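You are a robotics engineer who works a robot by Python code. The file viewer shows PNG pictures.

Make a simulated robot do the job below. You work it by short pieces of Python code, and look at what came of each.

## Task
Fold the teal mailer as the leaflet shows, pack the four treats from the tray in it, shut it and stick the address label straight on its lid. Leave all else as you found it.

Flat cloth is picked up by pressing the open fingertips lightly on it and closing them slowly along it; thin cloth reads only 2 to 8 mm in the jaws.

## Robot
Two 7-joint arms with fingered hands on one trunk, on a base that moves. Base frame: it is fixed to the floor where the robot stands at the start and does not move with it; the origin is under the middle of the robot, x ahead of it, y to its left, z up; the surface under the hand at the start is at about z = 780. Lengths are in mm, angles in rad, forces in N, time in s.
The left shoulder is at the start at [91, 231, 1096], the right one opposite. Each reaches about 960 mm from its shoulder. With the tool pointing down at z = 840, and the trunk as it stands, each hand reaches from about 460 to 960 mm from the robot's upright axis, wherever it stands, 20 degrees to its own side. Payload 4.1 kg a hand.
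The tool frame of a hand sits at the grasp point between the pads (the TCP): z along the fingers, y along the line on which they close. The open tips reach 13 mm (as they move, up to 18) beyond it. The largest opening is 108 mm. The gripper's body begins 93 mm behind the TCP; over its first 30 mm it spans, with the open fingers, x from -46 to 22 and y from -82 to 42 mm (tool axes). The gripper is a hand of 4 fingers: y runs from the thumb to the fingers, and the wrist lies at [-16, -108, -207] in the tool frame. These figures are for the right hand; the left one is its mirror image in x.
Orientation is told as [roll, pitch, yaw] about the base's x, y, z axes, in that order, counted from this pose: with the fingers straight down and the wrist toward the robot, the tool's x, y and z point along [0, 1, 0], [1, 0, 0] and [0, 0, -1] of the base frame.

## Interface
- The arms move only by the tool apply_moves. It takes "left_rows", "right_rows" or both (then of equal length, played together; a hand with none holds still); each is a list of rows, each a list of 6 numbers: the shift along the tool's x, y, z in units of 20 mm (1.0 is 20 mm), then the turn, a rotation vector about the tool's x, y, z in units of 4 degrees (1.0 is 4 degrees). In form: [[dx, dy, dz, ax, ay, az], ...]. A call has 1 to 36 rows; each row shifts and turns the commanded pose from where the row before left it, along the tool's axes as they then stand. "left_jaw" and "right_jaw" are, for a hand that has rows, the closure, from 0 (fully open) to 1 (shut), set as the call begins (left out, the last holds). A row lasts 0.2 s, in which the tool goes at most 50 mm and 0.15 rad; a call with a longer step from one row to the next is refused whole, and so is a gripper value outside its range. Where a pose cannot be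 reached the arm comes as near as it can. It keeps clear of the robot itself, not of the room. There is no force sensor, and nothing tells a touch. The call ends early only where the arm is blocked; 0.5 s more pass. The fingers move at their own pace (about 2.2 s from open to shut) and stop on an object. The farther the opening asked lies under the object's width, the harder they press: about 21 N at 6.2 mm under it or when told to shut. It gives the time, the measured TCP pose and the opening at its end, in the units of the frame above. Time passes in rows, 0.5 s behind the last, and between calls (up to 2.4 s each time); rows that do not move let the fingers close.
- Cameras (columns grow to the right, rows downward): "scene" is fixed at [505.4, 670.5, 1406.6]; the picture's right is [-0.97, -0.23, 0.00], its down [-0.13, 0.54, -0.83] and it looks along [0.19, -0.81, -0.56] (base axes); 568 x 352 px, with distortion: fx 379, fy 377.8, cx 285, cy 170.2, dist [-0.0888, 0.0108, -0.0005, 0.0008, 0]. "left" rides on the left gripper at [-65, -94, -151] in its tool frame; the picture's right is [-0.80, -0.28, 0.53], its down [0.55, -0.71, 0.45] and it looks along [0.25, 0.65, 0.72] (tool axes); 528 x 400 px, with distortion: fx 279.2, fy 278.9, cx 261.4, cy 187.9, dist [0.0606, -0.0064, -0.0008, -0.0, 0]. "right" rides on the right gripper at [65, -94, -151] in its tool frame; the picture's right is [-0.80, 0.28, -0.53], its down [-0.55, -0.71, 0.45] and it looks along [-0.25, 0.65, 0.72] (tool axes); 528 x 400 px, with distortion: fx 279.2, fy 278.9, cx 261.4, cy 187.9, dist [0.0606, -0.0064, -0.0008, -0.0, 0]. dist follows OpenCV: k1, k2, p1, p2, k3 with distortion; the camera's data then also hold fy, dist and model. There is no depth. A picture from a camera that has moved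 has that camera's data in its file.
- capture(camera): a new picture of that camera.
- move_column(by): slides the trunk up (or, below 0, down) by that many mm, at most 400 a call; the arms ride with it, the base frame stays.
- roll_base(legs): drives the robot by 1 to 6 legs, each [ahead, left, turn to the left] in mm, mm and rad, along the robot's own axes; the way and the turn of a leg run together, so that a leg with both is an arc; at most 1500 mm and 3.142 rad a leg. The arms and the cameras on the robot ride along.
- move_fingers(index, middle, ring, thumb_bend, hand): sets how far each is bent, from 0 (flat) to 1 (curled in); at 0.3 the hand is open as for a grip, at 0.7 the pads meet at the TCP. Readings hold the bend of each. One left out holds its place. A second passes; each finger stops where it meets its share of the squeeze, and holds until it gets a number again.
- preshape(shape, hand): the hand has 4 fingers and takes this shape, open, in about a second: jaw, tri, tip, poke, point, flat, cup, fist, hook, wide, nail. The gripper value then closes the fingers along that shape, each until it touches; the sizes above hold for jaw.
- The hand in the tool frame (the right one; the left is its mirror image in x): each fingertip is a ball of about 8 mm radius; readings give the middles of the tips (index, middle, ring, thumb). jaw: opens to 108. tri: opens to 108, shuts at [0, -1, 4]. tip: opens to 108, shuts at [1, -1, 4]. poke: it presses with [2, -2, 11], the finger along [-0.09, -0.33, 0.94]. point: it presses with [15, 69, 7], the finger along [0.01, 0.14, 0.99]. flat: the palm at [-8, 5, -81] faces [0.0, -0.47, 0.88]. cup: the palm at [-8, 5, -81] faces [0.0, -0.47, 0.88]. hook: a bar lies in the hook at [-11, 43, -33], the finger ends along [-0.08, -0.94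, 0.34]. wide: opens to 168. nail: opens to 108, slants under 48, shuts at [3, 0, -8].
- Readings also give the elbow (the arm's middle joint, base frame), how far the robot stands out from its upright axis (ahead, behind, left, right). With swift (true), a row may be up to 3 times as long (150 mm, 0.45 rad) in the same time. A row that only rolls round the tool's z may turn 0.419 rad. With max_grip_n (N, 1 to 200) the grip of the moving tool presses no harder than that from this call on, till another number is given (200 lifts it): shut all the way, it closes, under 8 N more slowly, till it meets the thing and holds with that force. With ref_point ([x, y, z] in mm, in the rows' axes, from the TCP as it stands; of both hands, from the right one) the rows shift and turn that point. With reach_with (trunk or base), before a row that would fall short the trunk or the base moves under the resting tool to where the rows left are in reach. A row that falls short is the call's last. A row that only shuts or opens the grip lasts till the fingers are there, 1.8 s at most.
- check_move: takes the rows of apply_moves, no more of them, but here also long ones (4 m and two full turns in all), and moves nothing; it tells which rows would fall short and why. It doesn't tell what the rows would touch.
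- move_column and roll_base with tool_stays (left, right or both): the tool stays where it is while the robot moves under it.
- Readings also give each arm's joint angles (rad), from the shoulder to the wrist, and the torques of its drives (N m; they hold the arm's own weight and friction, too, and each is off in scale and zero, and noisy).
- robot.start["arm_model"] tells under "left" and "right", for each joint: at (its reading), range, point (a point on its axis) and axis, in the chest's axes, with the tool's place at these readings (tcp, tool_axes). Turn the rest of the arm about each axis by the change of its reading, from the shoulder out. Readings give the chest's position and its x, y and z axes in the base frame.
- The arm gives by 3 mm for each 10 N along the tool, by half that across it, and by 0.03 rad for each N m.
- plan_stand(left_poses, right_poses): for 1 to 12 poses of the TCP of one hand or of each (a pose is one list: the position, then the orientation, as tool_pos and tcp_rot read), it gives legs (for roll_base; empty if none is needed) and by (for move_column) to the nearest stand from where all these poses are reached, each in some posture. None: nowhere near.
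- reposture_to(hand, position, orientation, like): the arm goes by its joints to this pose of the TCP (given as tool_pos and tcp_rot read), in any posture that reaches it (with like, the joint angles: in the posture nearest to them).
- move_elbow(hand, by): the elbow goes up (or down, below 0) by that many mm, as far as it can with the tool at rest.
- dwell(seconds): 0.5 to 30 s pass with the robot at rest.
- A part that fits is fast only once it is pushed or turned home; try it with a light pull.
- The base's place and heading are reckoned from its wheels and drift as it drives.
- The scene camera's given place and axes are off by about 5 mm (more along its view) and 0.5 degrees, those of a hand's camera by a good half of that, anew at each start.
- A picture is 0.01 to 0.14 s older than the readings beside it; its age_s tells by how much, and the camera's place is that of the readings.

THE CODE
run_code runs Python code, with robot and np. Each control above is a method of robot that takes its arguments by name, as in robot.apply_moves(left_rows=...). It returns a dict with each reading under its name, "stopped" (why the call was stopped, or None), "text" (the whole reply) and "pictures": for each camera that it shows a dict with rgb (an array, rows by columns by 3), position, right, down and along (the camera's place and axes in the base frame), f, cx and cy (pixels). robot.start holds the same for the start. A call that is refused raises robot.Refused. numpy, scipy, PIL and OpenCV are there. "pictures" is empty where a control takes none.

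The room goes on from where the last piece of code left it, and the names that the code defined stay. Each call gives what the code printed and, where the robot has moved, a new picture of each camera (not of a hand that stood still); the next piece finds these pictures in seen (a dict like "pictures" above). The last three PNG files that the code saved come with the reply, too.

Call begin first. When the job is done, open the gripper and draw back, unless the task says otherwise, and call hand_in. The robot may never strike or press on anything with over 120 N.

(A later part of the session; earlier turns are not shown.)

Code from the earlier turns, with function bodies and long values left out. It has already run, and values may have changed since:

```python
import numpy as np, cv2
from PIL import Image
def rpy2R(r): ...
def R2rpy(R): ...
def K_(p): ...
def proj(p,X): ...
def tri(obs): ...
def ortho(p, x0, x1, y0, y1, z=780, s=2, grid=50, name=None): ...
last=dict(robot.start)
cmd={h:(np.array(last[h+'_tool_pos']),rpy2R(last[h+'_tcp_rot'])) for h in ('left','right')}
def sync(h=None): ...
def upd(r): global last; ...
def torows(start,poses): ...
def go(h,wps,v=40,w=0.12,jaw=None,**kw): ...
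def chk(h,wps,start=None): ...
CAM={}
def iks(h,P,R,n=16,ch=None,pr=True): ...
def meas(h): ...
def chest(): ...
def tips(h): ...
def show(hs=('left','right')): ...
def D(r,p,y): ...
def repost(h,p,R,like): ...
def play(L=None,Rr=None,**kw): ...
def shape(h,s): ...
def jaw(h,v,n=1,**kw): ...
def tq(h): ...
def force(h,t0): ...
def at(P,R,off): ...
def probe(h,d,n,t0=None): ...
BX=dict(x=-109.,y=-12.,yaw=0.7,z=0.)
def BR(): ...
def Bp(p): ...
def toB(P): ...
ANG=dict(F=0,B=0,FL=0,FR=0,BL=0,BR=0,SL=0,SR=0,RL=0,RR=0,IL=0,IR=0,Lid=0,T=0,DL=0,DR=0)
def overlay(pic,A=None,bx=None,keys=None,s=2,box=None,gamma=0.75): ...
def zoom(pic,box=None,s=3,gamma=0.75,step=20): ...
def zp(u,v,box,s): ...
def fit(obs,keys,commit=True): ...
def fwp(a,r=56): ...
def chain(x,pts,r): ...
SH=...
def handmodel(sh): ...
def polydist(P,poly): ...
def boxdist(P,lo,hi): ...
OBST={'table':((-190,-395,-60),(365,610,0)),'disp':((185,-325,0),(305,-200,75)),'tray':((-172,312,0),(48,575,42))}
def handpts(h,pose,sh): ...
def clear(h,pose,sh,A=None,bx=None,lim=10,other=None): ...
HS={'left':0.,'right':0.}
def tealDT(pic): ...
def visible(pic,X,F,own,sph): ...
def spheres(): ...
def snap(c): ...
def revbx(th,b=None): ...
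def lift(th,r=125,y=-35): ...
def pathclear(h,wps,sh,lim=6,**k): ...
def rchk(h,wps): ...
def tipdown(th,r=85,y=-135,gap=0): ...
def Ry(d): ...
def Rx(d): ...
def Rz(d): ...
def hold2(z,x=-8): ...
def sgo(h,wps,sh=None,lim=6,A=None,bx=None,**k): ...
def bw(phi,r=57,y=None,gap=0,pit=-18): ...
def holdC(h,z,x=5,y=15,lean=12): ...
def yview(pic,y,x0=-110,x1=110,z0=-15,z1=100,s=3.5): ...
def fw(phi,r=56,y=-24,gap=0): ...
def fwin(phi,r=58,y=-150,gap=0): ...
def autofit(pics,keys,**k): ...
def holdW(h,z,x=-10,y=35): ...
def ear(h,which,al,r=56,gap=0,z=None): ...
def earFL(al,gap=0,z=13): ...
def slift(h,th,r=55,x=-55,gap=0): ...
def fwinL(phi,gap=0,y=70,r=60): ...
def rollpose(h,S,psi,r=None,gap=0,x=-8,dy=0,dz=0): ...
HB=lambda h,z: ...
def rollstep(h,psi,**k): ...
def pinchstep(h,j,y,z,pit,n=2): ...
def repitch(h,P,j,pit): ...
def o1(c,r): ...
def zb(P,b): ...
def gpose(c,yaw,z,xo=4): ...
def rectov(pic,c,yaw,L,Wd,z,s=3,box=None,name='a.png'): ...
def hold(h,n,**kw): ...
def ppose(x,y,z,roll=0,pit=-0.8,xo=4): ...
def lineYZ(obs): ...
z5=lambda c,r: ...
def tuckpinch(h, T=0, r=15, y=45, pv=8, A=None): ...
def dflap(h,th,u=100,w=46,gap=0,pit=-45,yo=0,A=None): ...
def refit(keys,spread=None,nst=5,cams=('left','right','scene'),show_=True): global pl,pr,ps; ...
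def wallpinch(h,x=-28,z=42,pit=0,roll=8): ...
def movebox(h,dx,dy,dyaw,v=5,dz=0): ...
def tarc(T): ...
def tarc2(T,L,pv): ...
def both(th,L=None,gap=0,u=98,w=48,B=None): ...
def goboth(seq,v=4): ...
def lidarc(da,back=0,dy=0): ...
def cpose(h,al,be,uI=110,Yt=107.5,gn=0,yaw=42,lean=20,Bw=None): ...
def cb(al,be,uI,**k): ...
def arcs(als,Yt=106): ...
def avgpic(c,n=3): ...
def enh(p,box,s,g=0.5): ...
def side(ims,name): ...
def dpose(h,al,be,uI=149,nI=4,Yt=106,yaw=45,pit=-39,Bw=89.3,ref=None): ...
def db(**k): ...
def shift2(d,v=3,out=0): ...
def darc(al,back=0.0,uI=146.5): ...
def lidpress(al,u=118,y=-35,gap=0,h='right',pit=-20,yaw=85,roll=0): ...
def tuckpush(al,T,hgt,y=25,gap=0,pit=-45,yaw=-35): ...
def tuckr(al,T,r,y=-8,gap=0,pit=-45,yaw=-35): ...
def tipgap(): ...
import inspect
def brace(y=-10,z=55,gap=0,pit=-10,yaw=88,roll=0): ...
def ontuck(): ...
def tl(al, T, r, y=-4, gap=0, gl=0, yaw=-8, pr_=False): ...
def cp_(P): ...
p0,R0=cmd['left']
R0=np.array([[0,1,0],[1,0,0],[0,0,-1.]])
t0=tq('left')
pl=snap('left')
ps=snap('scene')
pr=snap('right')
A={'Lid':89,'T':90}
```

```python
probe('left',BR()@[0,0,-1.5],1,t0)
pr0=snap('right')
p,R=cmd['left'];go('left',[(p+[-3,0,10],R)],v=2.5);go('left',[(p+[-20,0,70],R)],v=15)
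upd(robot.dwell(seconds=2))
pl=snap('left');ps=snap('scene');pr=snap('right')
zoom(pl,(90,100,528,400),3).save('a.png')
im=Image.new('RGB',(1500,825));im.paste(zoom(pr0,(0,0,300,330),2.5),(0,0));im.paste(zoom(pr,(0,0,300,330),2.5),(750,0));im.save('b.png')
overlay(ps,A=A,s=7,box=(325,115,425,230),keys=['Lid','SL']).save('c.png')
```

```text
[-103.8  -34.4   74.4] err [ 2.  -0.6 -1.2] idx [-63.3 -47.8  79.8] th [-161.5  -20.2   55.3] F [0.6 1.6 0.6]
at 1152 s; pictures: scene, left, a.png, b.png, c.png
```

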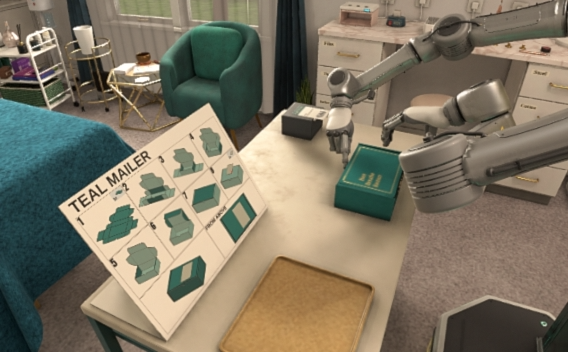

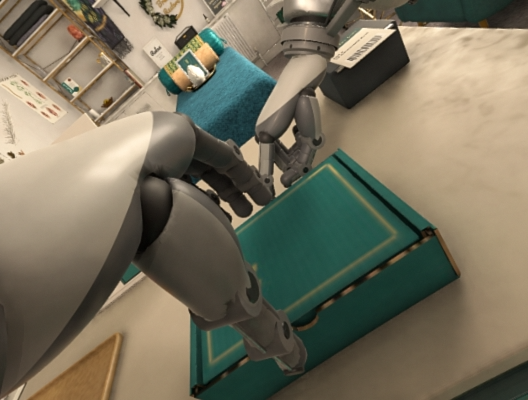

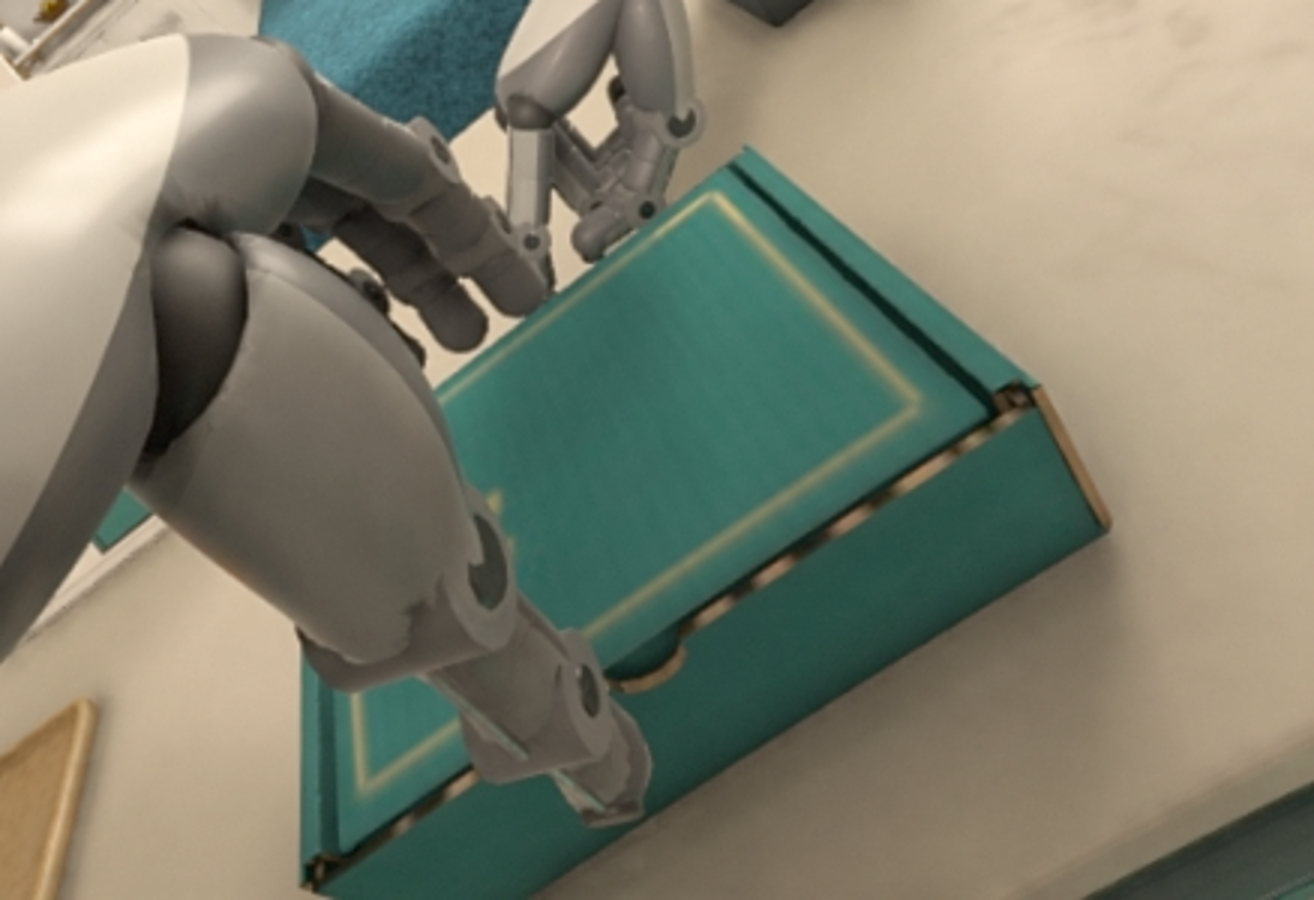

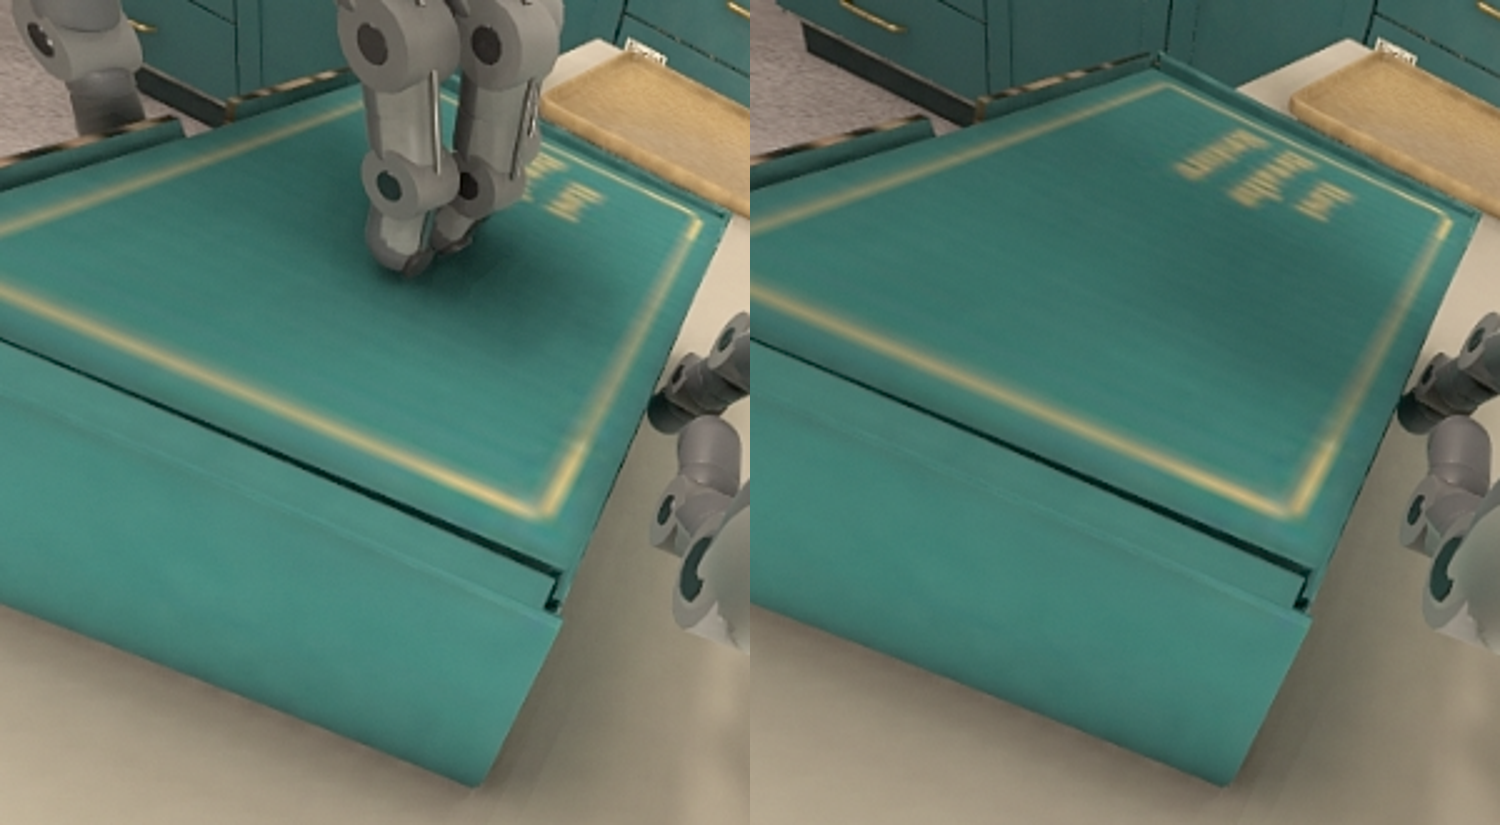

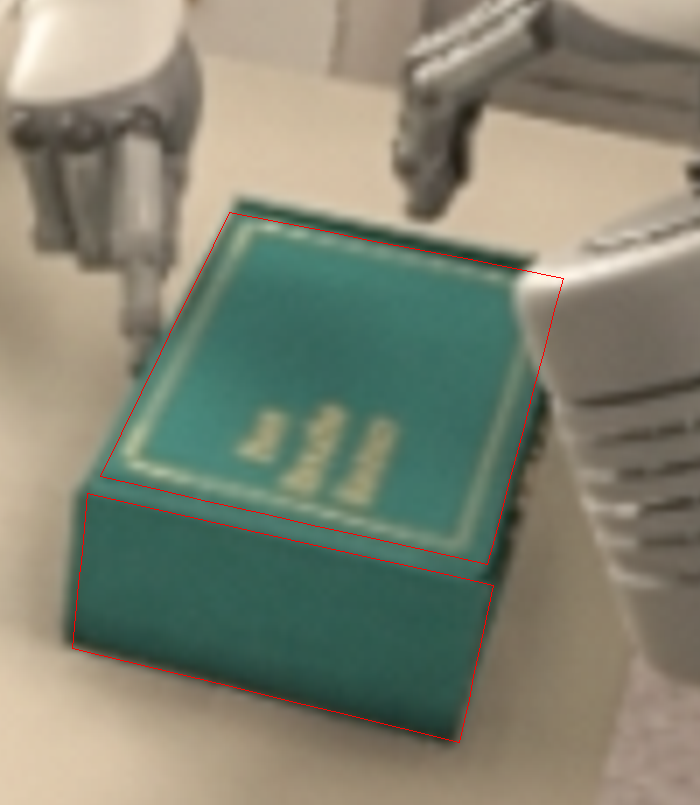

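```python
ANG.update(Lid=90,T=89,B=91.2)
p,R=cmd['right'];go('right',[(p+[15,0,0],R),(p+[15,0,130],R)],v=20)
p,R=cmd['left'];go('left',[(p+[-20,120,50],R)],v=30)
show()
print(SH)
```

```text
left pos [-142.6   85.4  190.8] rpy [  0.2 -15.   -6.5] err [ 1.2 -0.2 -3.6] [ 0.2 -0.2 -0. ] w 87.7 elb [-269.  452.  328.] q [ 0.9   0.83 -1.48  2.52  0.02 -1.73  1.67]
right pos [ 46.8 -88.  164.9] rpy [14.7 -9.9 89.9] err [ 0.9 -2.2 -1.5] [-0.1 -0.3 -0.4] w 0.0 elb [-175. -360.  454.] q [ 1.41  0.65 -1.9   0.89 -0.18  1.14  1.56]
t 1156.0 stopped None
{'open': {'i': (9, [(24, -88), (40, -40), (50, -12), (61, 4)]), 'm': [(38, -82), (67, -43), (69, -13), (62, 4)], 't': ([0, -3, -5, -7], [(-30, -100), (-44, -54), (-50, -19), (-60, 2)])}, 'shut': {'i': (9, [(26, -88), (26, -37), (18, -10), (8, 4)]), 'm': [(38, -82), (45, -32), (24, -10), (8, 4)], 't': ([0, 0, 0, 1], [(-30, -100), (-40, -52), (-24, -18), (-9, 3)])}, 'point': {'i': ([9, 11, 13, 15], [(24, -88), (49, -45), (60, -17), (68, 0)]), 'm': [(38, -82), (38, -31), (4, -33), (-6, -52)], 't': ([0, 5, 9, 11], [(-28, -100), (-28, -53), (7, -32), (35, -29)])}, 'poke': {'i': ([9, 6, 4, 2], [(26, -88), (21, -36), (13, -9), (3, 3)]), 'm': [(38, -82), (38, -31), (4, -33), (-6, -52)], 't': ([0, 3, 5, 7], [(-30, -100), (-44, -54), (-22, -28), (-1, -43)])}, 'nail': {'i': ([9, 5, 2, 0], [(26, -88), (52, -42), (40, -16), (28, -8)]), 'm': [(38, -82), (38, -31), (4, -33), (-6, -52)], 't': ([0, 0, 0, -1], [(-30, -100), (-46, -54), (-49, -18), (-29, -9)])}, 'nailc': {'i': (7, [(26, -88), (22, -36), (-8, -33), (-14, -50)]), 'm': [(38, -82), (38, -31), (4, -33), (-6, -52)], 't': ([0, 0, 0, -1], [(-30, -100), (-46, -54), (-49, -18), (-29, -9)])}, 'tipopen': {'i': ([9, 6, 4, 2], [(24, -88), (37, -38), (45, -10), (58, 4)]), 'm': [(38, -82), (38, -31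), (4, -33), (-6, -52)], 't': ([0, -3, -5, -7], [(-30, -100), (-44, -54), (-47, -18), (-57, 4)])}, 'tipshut': {'i': ([9, 6, 4, 2], [(26, -88), (26, -37), (18, -10), (8, 4)]), 'm': [(38, -82), (38, -31), (4, -33), (-6, -52)], 't': ([0, 0, 0, 1], [(-30, -100), (-40, -52), (-24, -18), (-9, 3)])}}
at 1156 s; pictures: scene, right, left
```

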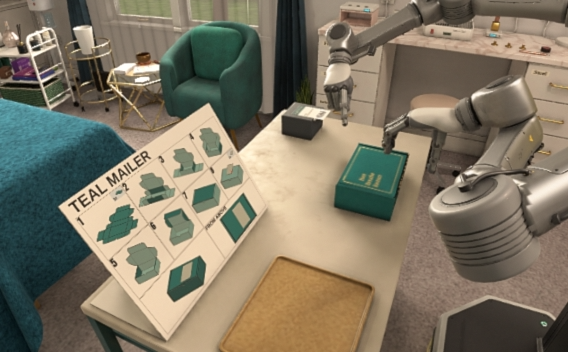

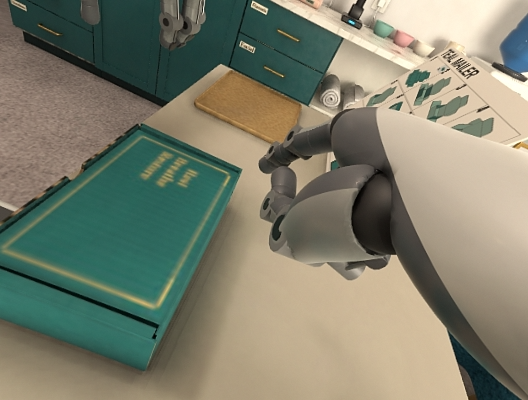

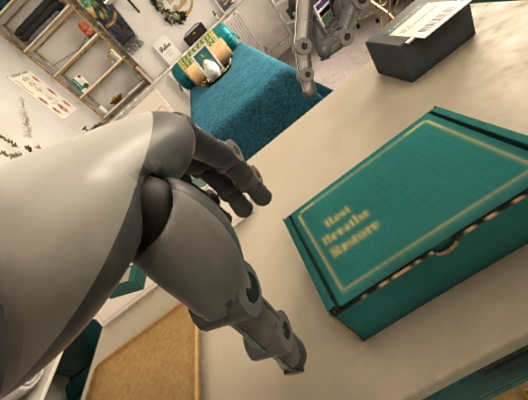

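```python
P1=(np.array([70,-330,180.]),D(0,0,0))
sgo('right',[P1],v=30,w=0.12)
show(['right'])
v1=avgpic('right');zoom(v1,None,2).save('a.png')
```

```text
right steps 21 []
every row is in reach
right pos [  72.4 -332.5  179.9] rpy [-0.1 -0.2 -0.3] err [ 2.4 -2.5 -0.1] [-0.1 -0.2 -0.3] w 0.0 elb [-257. -460.  628.] q [ 1.85  1.06 -2.55  1.78  0.42 -0.36  2.07]
t 1159.5 stopped None
at 1159 s; pictures: scene, right, a.png
```

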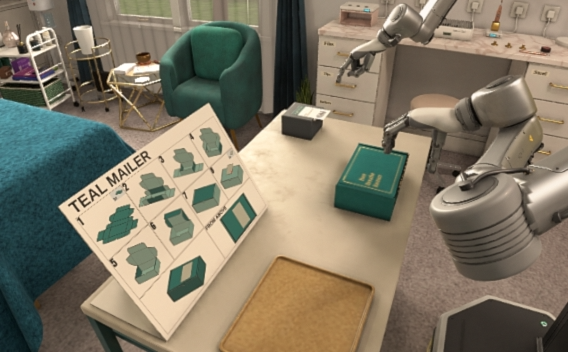

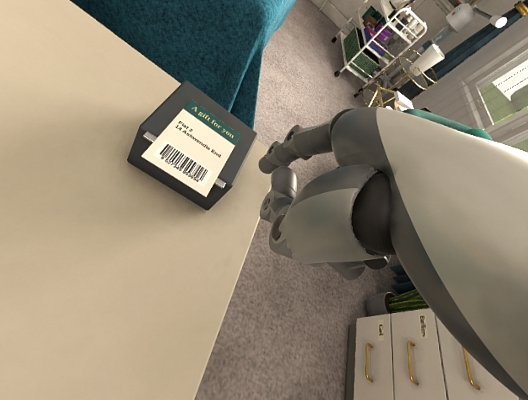

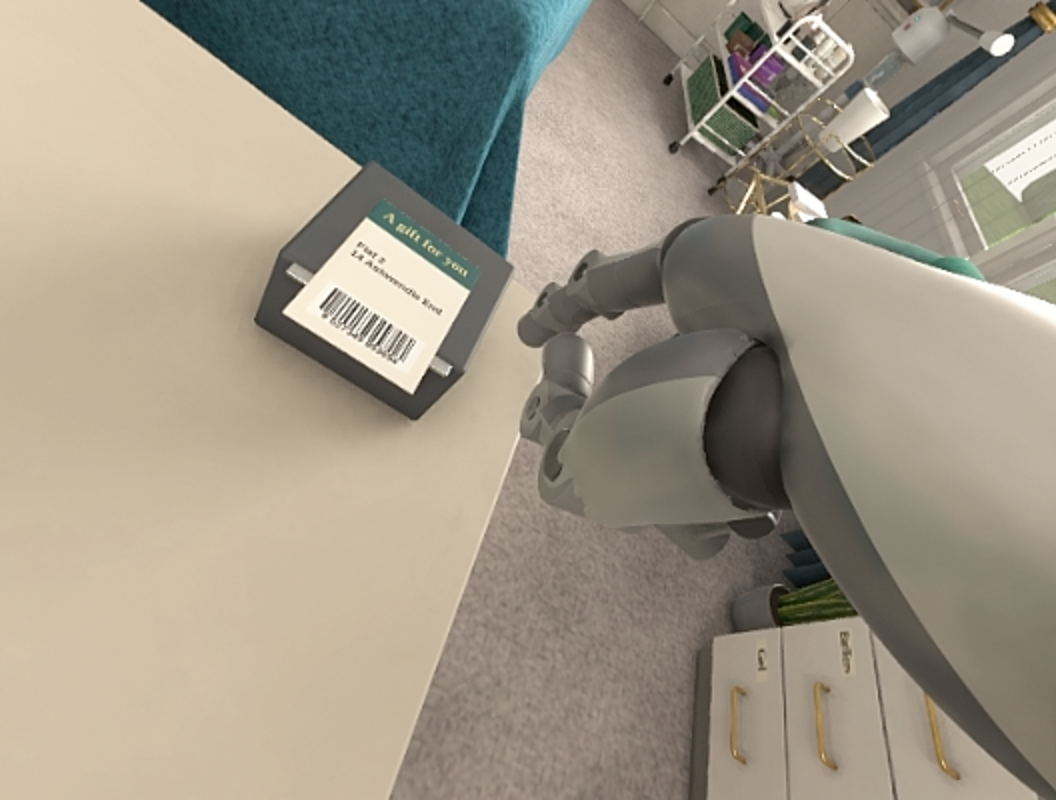

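```python
def viewpose(h,target,R,dist,px=(140,200)):
    cpos,C=CAM[h]
    d=C@np.array([(px[0]-261.4)/279.2,(px[1]-187.9)/279.2,1]);d/=np.linalg.norm(d)
    cam=np.array(target,float)-dist*(R@d)
    return cam-R@cpos,R
print(CAM['right'])
OBST['disp']=((160,-330,0),(310,-195,78))
T_=[190,-262,70]
for R,dist,px in [(D(0,-25,55),230,(110,220)),(D(0,-40,70),250,(80,240)),(D(0,-20,-45),230,(110,220)),(D(0,-15,0),200,(110,220))]:
    P=viewpose('right',T_,R,dist,px);print(P[0].round(),(P[0]+R@CAM['right'][0]).round(),clear('right',P,'point',lim=30));print(chk('right',[P]).split('\n')[0])
```

```text
(array([  64.50867885,  -91.29711976, -148.37772656]), array([[-0.79810789, -0.54721537, -0.25214903],
       [ 0.28049944, -0.70783283,  0.64829989],
       [-0.53323903,  0.4466856 ,  0.71842057]]))
[ 251. -329.  132.] [ 114. -411.  228.] 
right hand would fall short: row 1 (row 1: the arm is stretched; short by 30.0 mm and 0.175 rad; no clear posture reaches the last pose from here; it does with the base 100.0 mm ahead and 0.0 to the left and the trunk moved by -150.0; with reach_with the robot looks for a place from which the rows are in reach)
[ 269. -334.  153.] [ 152. -467.  208.] 
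right hand would fall short: row 1 (row 1: the arm is stretched; short by 60.0 mm and 0.419 rad; no clear posture reaches the last pose from here; it does with the base 200.0 mm ahead and 0.0 to the left; with reach_with the robot looks for a place from which the rows are in reach)
[ 117. -314.  133.] [  66. -172.  242.] 
every row is in reach
[ 199. -347.  110.] [  72. -283.  230.] 
every row is in reach
at 1159 s; pictures: scene
```

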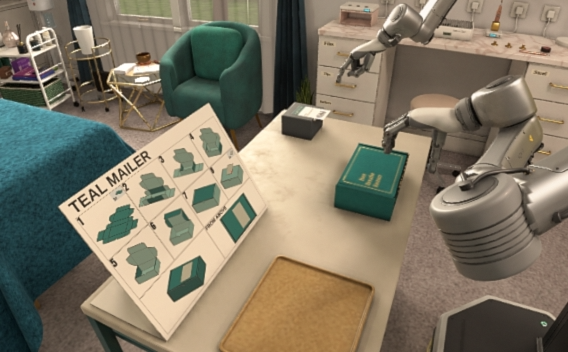

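```python
P2=viewpose('right',T_,D(0,-20,-45),230,(110,220))
sgo('right',[P2],v=30);v2=avgpic('right')
P3=viewpose('right',T_,D(0,-50,-20),230,(110,240));print(P3[0],clear('right',P3,'point',lim=30))
sgo('right',[P3],v=30);v3=avgpic('right')
show(['right'])
zoom(v2,(0,80,280,360),3.5).save('a.png');zoom(v3,(0,100,280,380),3.5).save('b.png')
```

```text
right steps 11 []
every row is in reach
[ 123.96894014 -323.28772406  128.82191371] 
right steps 9 []
every row is in reach
right pos [ 127.  -324.6  128.8] rpy [  0.2 -50.3 -20.7] err [ 3.  -1.4 -0. ] [ 0.  -0.3 -0.6] w 0.0 elb [-233. -459.  412.] q [ 1.21  0.88 -2.07  1.57 -0.3  -1.45  2.52]
t 1164.4 stopped None
at 1164 s; pictures: scene, right, a.png, b.png
```

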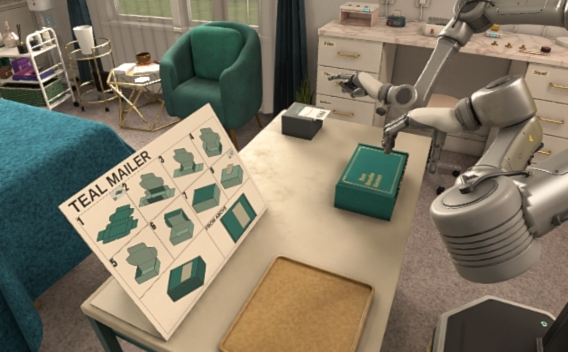

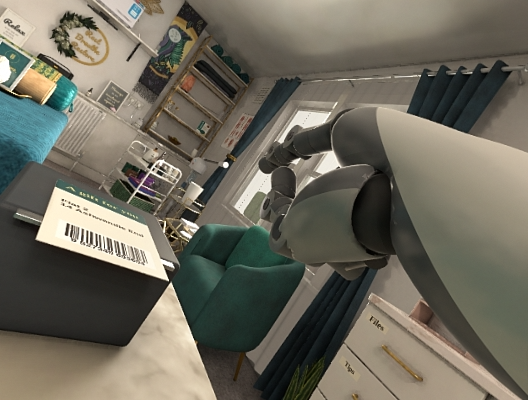

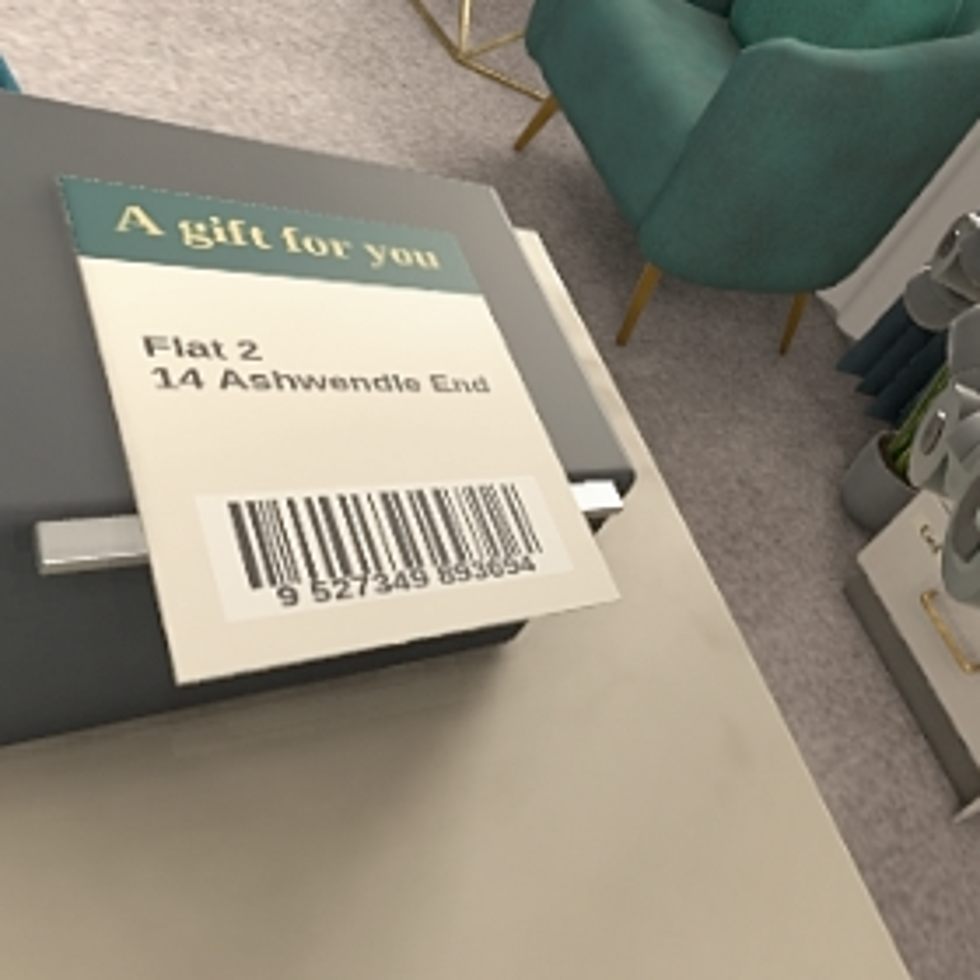

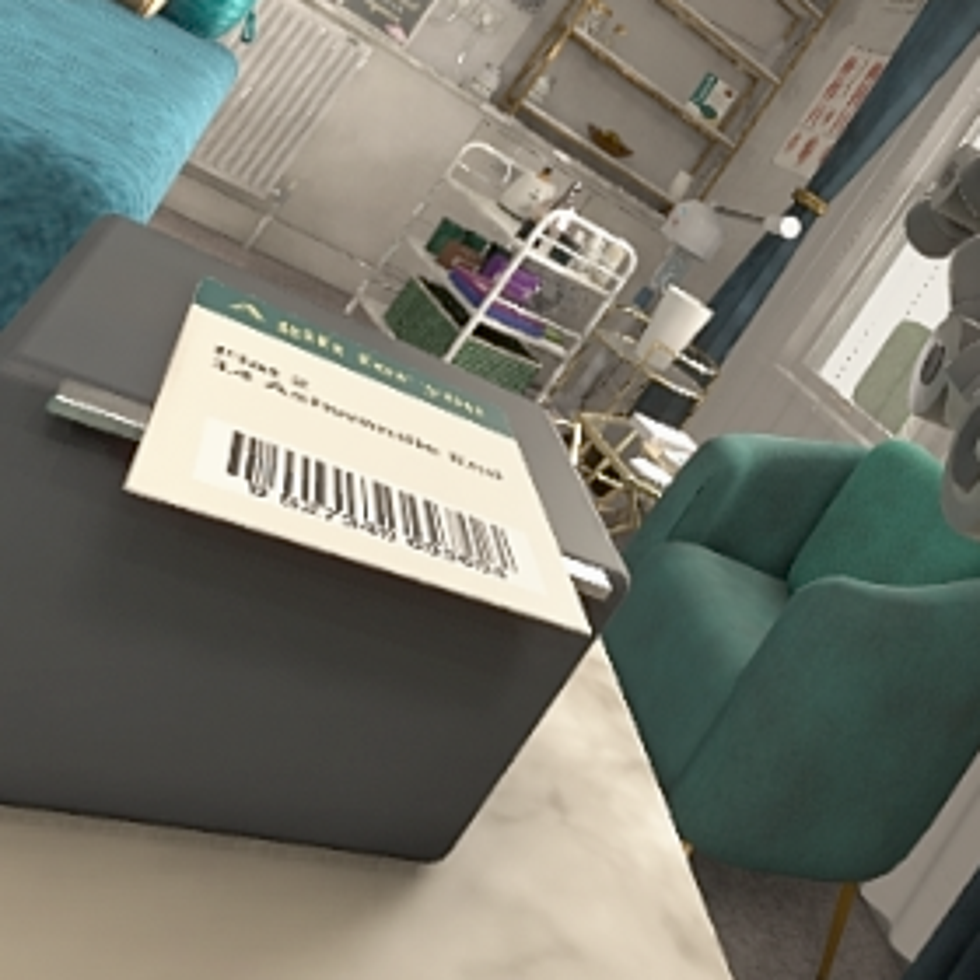

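```python
def px(p,x,y,s,o=(0,0)): return (p,x/s-0.5+o[0],y/s-0.5+o[1])
obs={'NL':[(283,313),(176,684),(124,489)],'NR':[(413,394),(622,598),(591,633)],'FL':[(380,198),(58,176),(198,279)],'FR':[(484,267),(455,233),(503,400)],
'HL':[(364,217),(79,256),(192,303)],'HR':[(470,290),(481,295),(515,438)],'barL':[(287,271),(42,566),(47,410)],'barR':[(448,376),(623,507),(611,592)],'baseR':[(415,419),(510,642),(438,862)]}
LP={}
for k,o in obs.items():
    X,e=tri([px(v1,*o[0],2),px(v2,*o[1],3.5,(0,80)),px(v3,*o[2],3.5,(0,100))]);LP[k]=X;print(k,X.round(1),e)
for a,b in [('NL','NR'),('FL','FR'),('NL','FL'),('NR','FR'),('barL','barR')]:
    d=LP[b]-LP[a];print(a,b,np.linalg.norm(d).round(1),np.degrees(np.arctan2(d[1],d[0])).round(1))
side([ortho(v,140,320,-340,-180,z=72,s=3,grid=20) for v in (v1,v2)],'a.png')
```

```text
NL [ 154.7 -225.3   75.9] [2.1, 0.8, 1.5]
NR [ 154.8 -302.    76.2] [2.0, 0.8, 1.4]
FL [ 267.  -224.9   76.8] [1.5, 1.7, 1.0]
FR [ 268.3 -301.3   78.8] [1.6, 0.7, 2.0]
HL [ 243.7 -225.    77.8] [1.8, 1.5, 1.0]
HR [ 245.5 -301.3   77.2] [1.7, 0.6, 1.3]
barL [ 180.2 -213.4   72.9] [1.2, 0.9, 1.1]
barR [ 179.6 -314.6   74.3] [2.0, 0.6, 1.5]
baseR [ 188.2 -321.7    1.4] [1.1, 0.1, 1.2]
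NL NR 76.7 -89.9
FL FR 76.4 -89.0
NL FL 112.3 0.2
NR FR 113.5 0.4
barL barR 101.2 -90.3
at 1164 s; pictures: a.png
```

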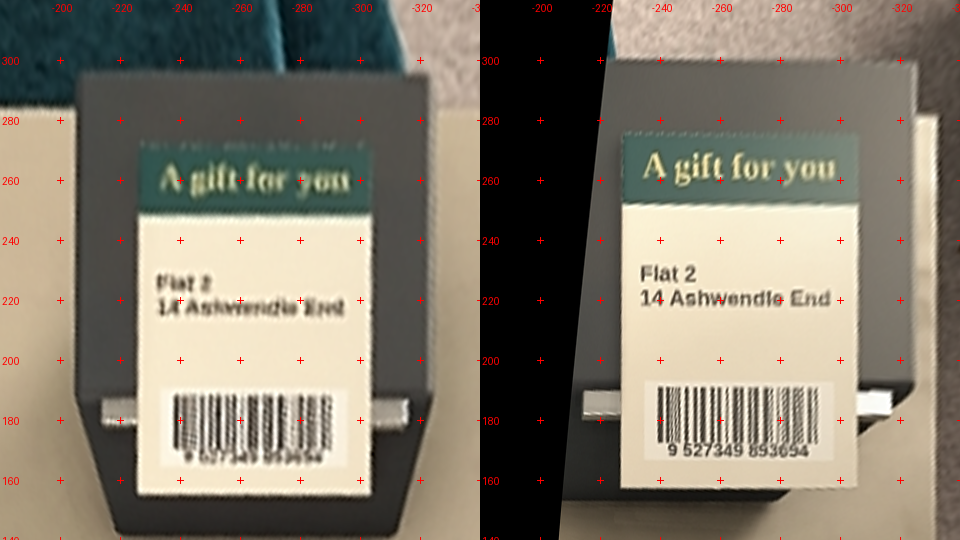

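```python
shape('left','point');HS['left']='point'
Tl=[228,225,110]
for R in (D(0,-35,10),D(0,-35,25),D(0,-30,0)):
    P=viewpose('left',Tl,R,270,(390,200));print(P[0].round(),clear('left',P,'point',lim=30));print(chk('left',[P]).split('\n')[0])
```

```text
[142. 298. 169.] 
every row is in reach
[126. 273. 169.] 
every row is in reach
[161. 312. 175.] 
every row is in reach
at 1166 s; pictures: scene, left
```

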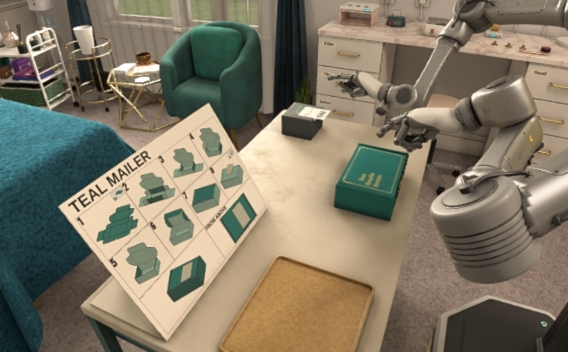

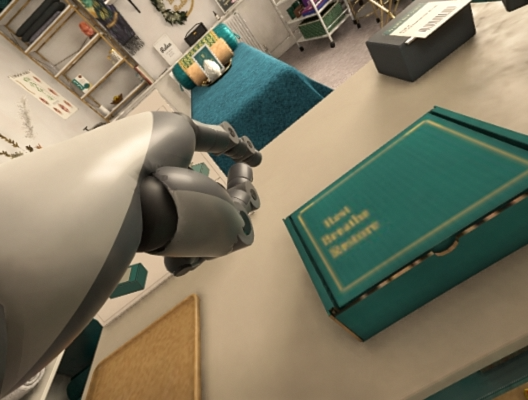

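```python
P=viewpose('left',Tl,D(0,-35,25),280,(390,200))
print(clear('left',P,'point',lim=60))
sgo('left',[(np.array([0,250,180.]),D(0,-30,15)),P],v=30,lim=15)
vl=avgpic('left',4)
def leaf(p,y0,y1,u0,u1,s):
    ys=np.arange(y1,y0,-1/s);us=np.arange(u1,u0,-1/s);Y,U=np.meshgrid(ys,us)
    Pw=np.stack([165+0.5*U.ravel(),Y.ravel(),0.866*U.ravel()],1)
    uv=proj(p,Pw).astype(np.float32)
    return Image.fromarray(cv2.remap(p['rgb'],uv[:,0].reshape(Y.shape),uv[:,1].reshape(Y.shape),cv2.INTER_LANCZOS4))
leaf(vl,160,330,-5,215,5).save('a.png')
```

```text
left steps 29 []
every row is in reach
at 1169 s; pictures: scene, left, a.png
```

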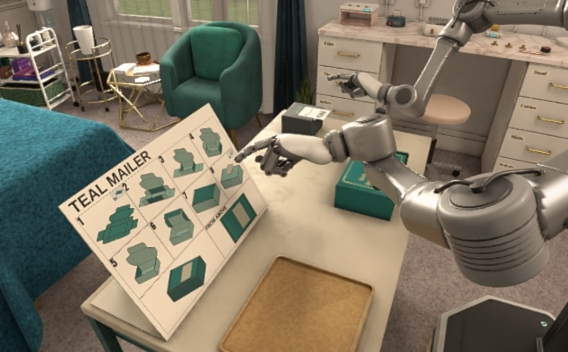

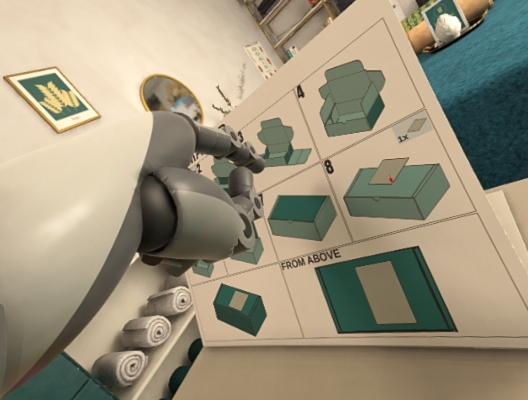

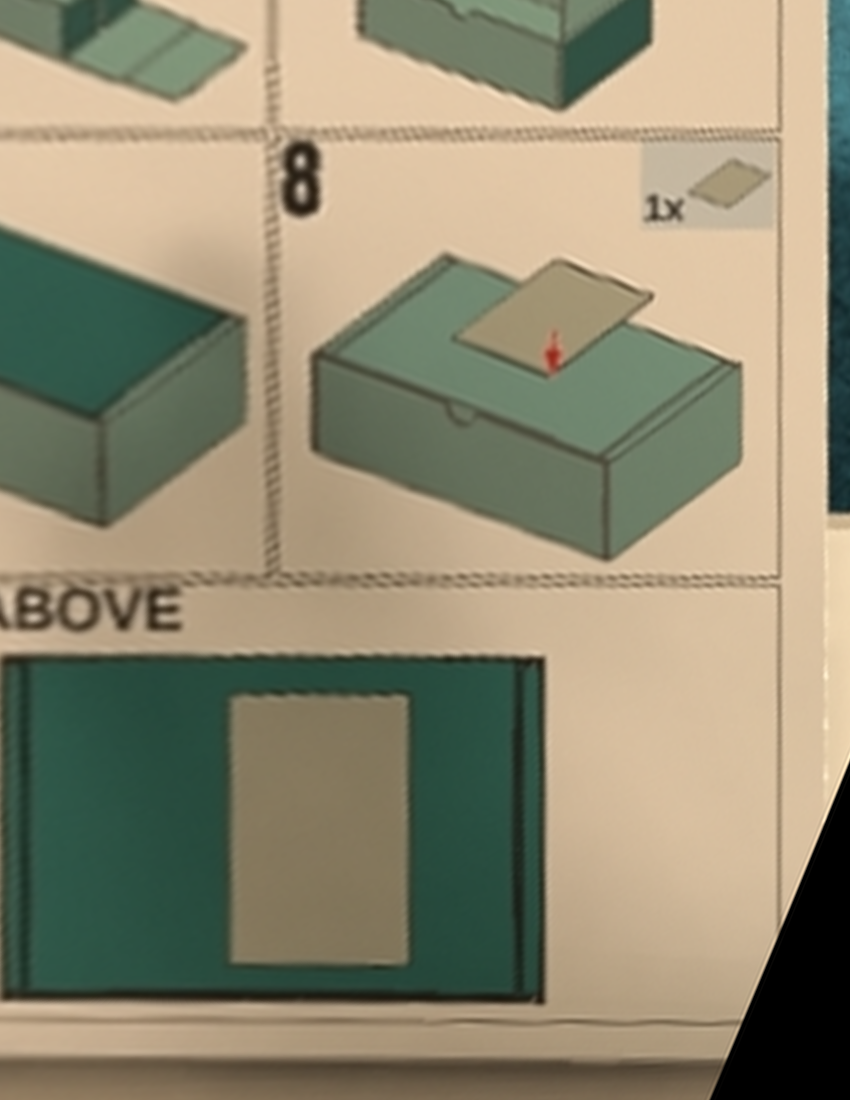

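```python
sgo('left',[(np.array([0,250,190.]),D(0,-30,15)),(np.array([-90,170,190.]),D(0,-15,-30))],v=35,lim=15)
def RU(th,yaw=0,roll=0):
    t=np.radians(th);z=np.array([np.cos(t),0,-np.sin(t)]);y=np.array([-np.sin(t),0,-np.cos(t)]);x=np.cross(y,z)
    M=np.array([x,y,z]).T
    return Rz(yaw)@Rx(roll)@M
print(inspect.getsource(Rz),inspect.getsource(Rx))
G=at([167,-263,76],RU(3),[1,-0.5,3.5]);print(G[0])
print('disp');S1=iks('right',*G,n=30)
Bx_=at(Bp([-44,-19.7,108]),RU(20,BX['yaw']),[1,-0.5,3.5])
print('box');S2=iks('right',*Bx_,n=30)
print(chest(),last['right_joint angles'])
```

```text
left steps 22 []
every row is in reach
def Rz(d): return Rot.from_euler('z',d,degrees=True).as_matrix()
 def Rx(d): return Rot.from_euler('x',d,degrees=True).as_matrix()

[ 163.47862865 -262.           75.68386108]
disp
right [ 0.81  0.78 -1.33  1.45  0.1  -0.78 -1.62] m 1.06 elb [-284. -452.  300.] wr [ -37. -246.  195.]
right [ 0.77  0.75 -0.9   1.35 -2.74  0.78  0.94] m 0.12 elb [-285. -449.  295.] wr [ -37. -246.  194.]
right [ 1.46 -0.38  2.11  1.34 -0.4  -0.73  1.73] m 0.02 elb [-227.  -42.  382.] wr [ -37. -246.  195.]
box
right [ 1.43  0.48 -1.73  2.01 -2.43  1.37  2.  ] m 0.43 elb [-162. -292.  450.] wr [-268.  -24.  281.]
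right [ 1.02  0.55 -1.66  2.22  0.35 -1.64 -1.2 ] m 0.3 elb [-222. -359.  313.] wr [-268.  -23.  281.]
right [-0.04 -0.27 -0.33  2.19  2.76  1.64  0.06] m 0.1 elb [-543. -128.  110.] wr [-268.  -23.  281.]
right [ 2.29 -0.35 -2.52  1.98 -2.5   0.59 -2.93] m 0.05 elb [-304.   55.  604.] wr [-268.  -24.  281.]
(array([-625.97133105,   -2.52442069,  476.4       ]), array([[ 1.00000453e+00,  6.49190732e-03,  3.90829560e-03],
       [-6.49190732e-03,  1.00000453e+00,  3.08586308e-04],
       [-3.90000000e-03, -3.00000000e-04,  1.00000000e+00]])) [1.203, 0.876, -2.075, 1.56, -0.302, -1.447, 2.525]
at 1172 s; pictures: scene, left
```

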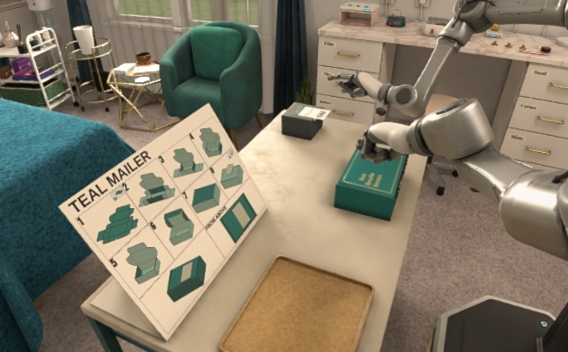

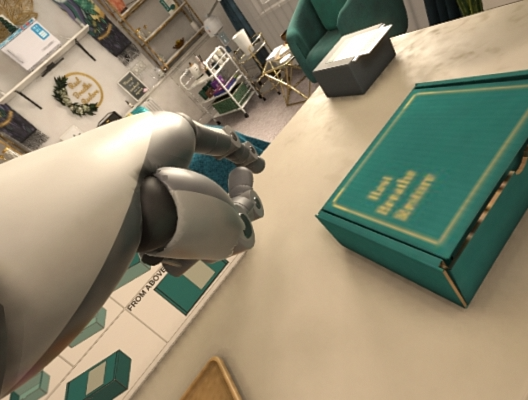

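```python
p,R=cmd['right']
sgo('right',[(np.array([70,-290,260.]),R)],v=35,lim=15)
Pq=(np.array([70,-280,230.]),RU(10))
repost('right',*Pq,like=[0.9,0.8,-1.4,1.6,0.1,-0.9,-1.6])
shape('right','jaw');HS['right']=0.0
show()
```

```text
right steps 13 []
every row is in reach
repost q [ 1.05  1.17 -1.38  2.12  0.49 -1.1  -1.64] 1.1885804165840311e-15
right pos [  70.1 -279.2  229.6] rpy [ -0.2  79.9 179.7] err [ 0.1  0.8 -0.4] [ 0.   0.1 -0. ] w 0.0 elb [-310. -539.  436.] q [ 1.06  1.18 -1.39  2.13  0.5  -1.11 -1.63]
t 1177.3 stopped None
left pos [-89.4 170.2 188.9] rpy [  0.1 -15.2 -30. ] err [ 0.6  0.2 -1.1] [-0.  -0.2  0. ] w 0.0 elb [-350.  566.  443.] q [ 0.96  1.32 -1.49  2.39  0.1  -0.78  1.43]
right pos [  70.  -279.4  229.3] rpy [ -0.5  79.9 179.2] err [ 0.   0.6 -0.7] [ 0.1  0.1 -0.3] w 100.0 elb [-310. -539.  436.] q [ 1.06  1.18 -1.39  2.13  0.5  -1.1  -1.62]
t 1178.2 stopped None
at 1178 s; pictures: scene, right
```

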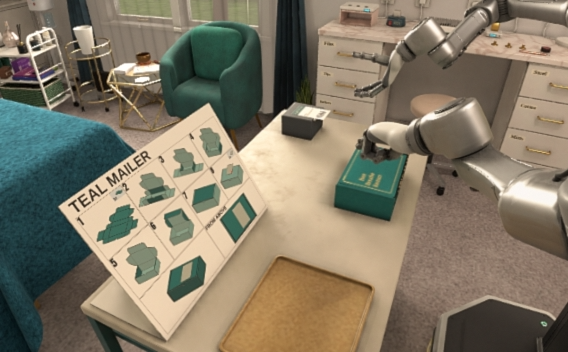

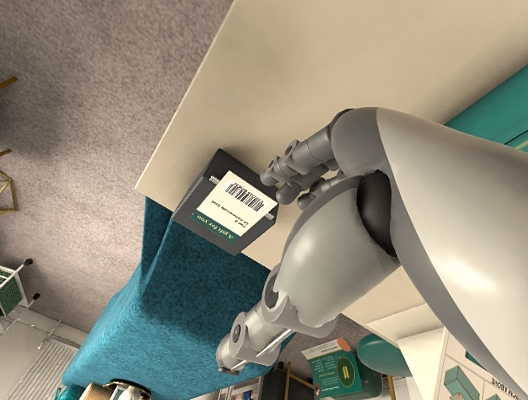

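```python
shape('right','tri')
for j,n in ((0.7,9),(1.0,5)):
    jaw('right',j,n=n,max_grip_n=8);print(j,last['right_grip_width'],last['right_fingertips'],last['right_bend'])
pr=snap('right');pl=snap('left');ps=snap('scene')
zoom(pr,(150,80,420,330),4).save('a.png');zoom(ps,(330,0,460,120),7).save('b.png')
```

```text
0.7 31.5 [[8.5, 23.9, 3.8], [-8.4, 23.9, 4.5], [-26.2, -8.1, -60.5], [-1.5, -24.4, 3.8]] [0.58, 0.58, 0.95, 0.59]
1.0 0.2 [[9.6, 3.3, 5.0], [-10.0, 1.8, 3.9], [-26.2, -6.9, -67.7], [2.5, -4.9, 2.7]] [0.7, 0.72, 1.0, 0.7]
at 1185 s; pictures: scene, right, a.png, b.png
```

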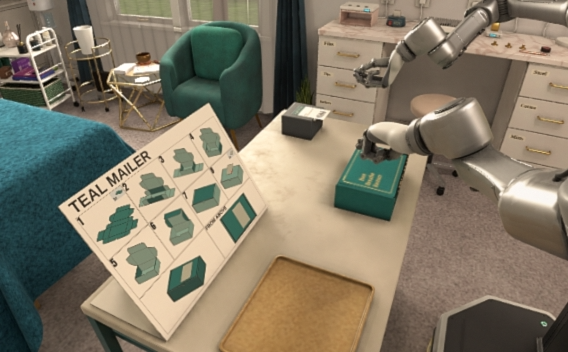

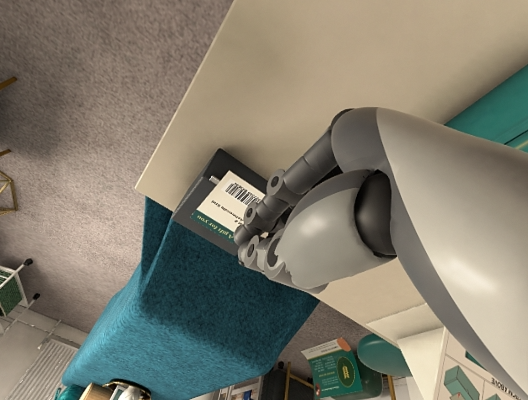

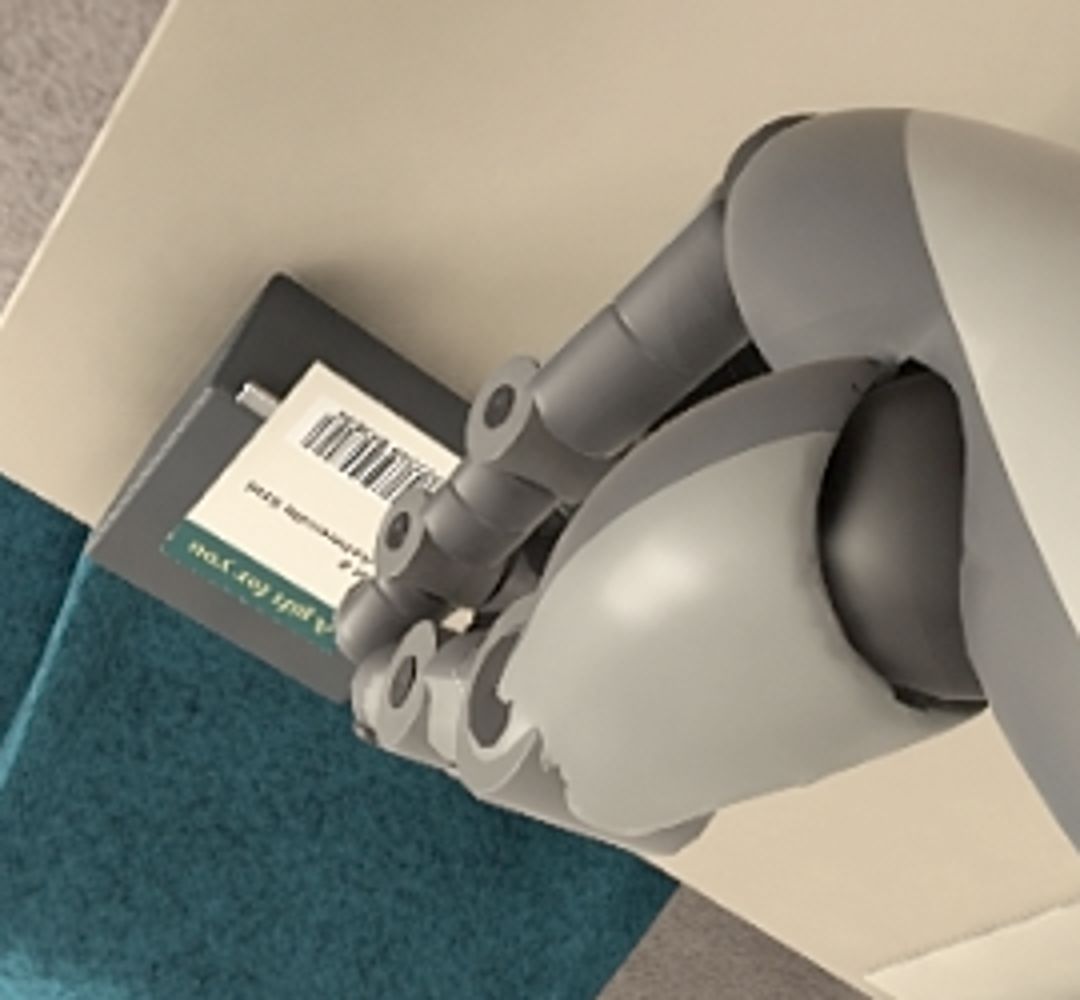

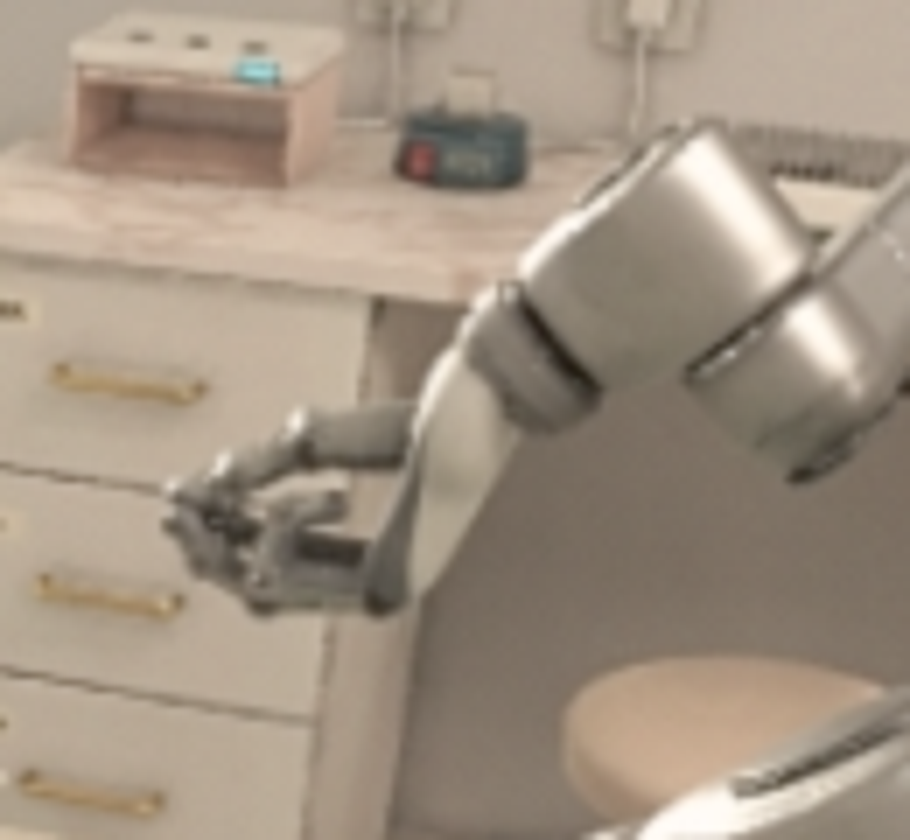

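```python
jaw('right',0.7,n=5);HS['right']=0.7
v4=avgpic('right')
OBST['disp']=((180,-322,0),(300,-206,76))
G=at([167,-263,76.5],RU(3),[0,-0.3,4])
pre=(G[0]+[-45,0,0],G[1])
sgo('right',[(pre[0]+[-10,0,50],pre[1]),pre],v=25,lim=10)
show(['right']);print(tips('right').round(1))
v5=avgpic('right')
zoom(v4,(150,130,310,290),6).save('a.png');zoom(v5,(100,130,340,370),4).save('b.png')
```

```text
right steps 15 []
every row is in reach
right pos [ 118.5 -263.7   76.5] rpy [   0.2   86.8 -180. ] err [ 0.5 -0.7  0.1] [-0.   0.2 -0.1] w 31.9 elb [-299. -483.  313.] q [ 0.82  0.87 -1.42  1.64  0.04 -0.87 -1.48]
t 1189.2 stopped None
[[ 121.  -273.    51.7]
 [ 121.1 -254.4   51.8]
 [  59.4 -237.2   87.6]
 [ 123.2 -262.   100. ]]
at 1189 s; pictures: scene, right, a.png, b.png
```

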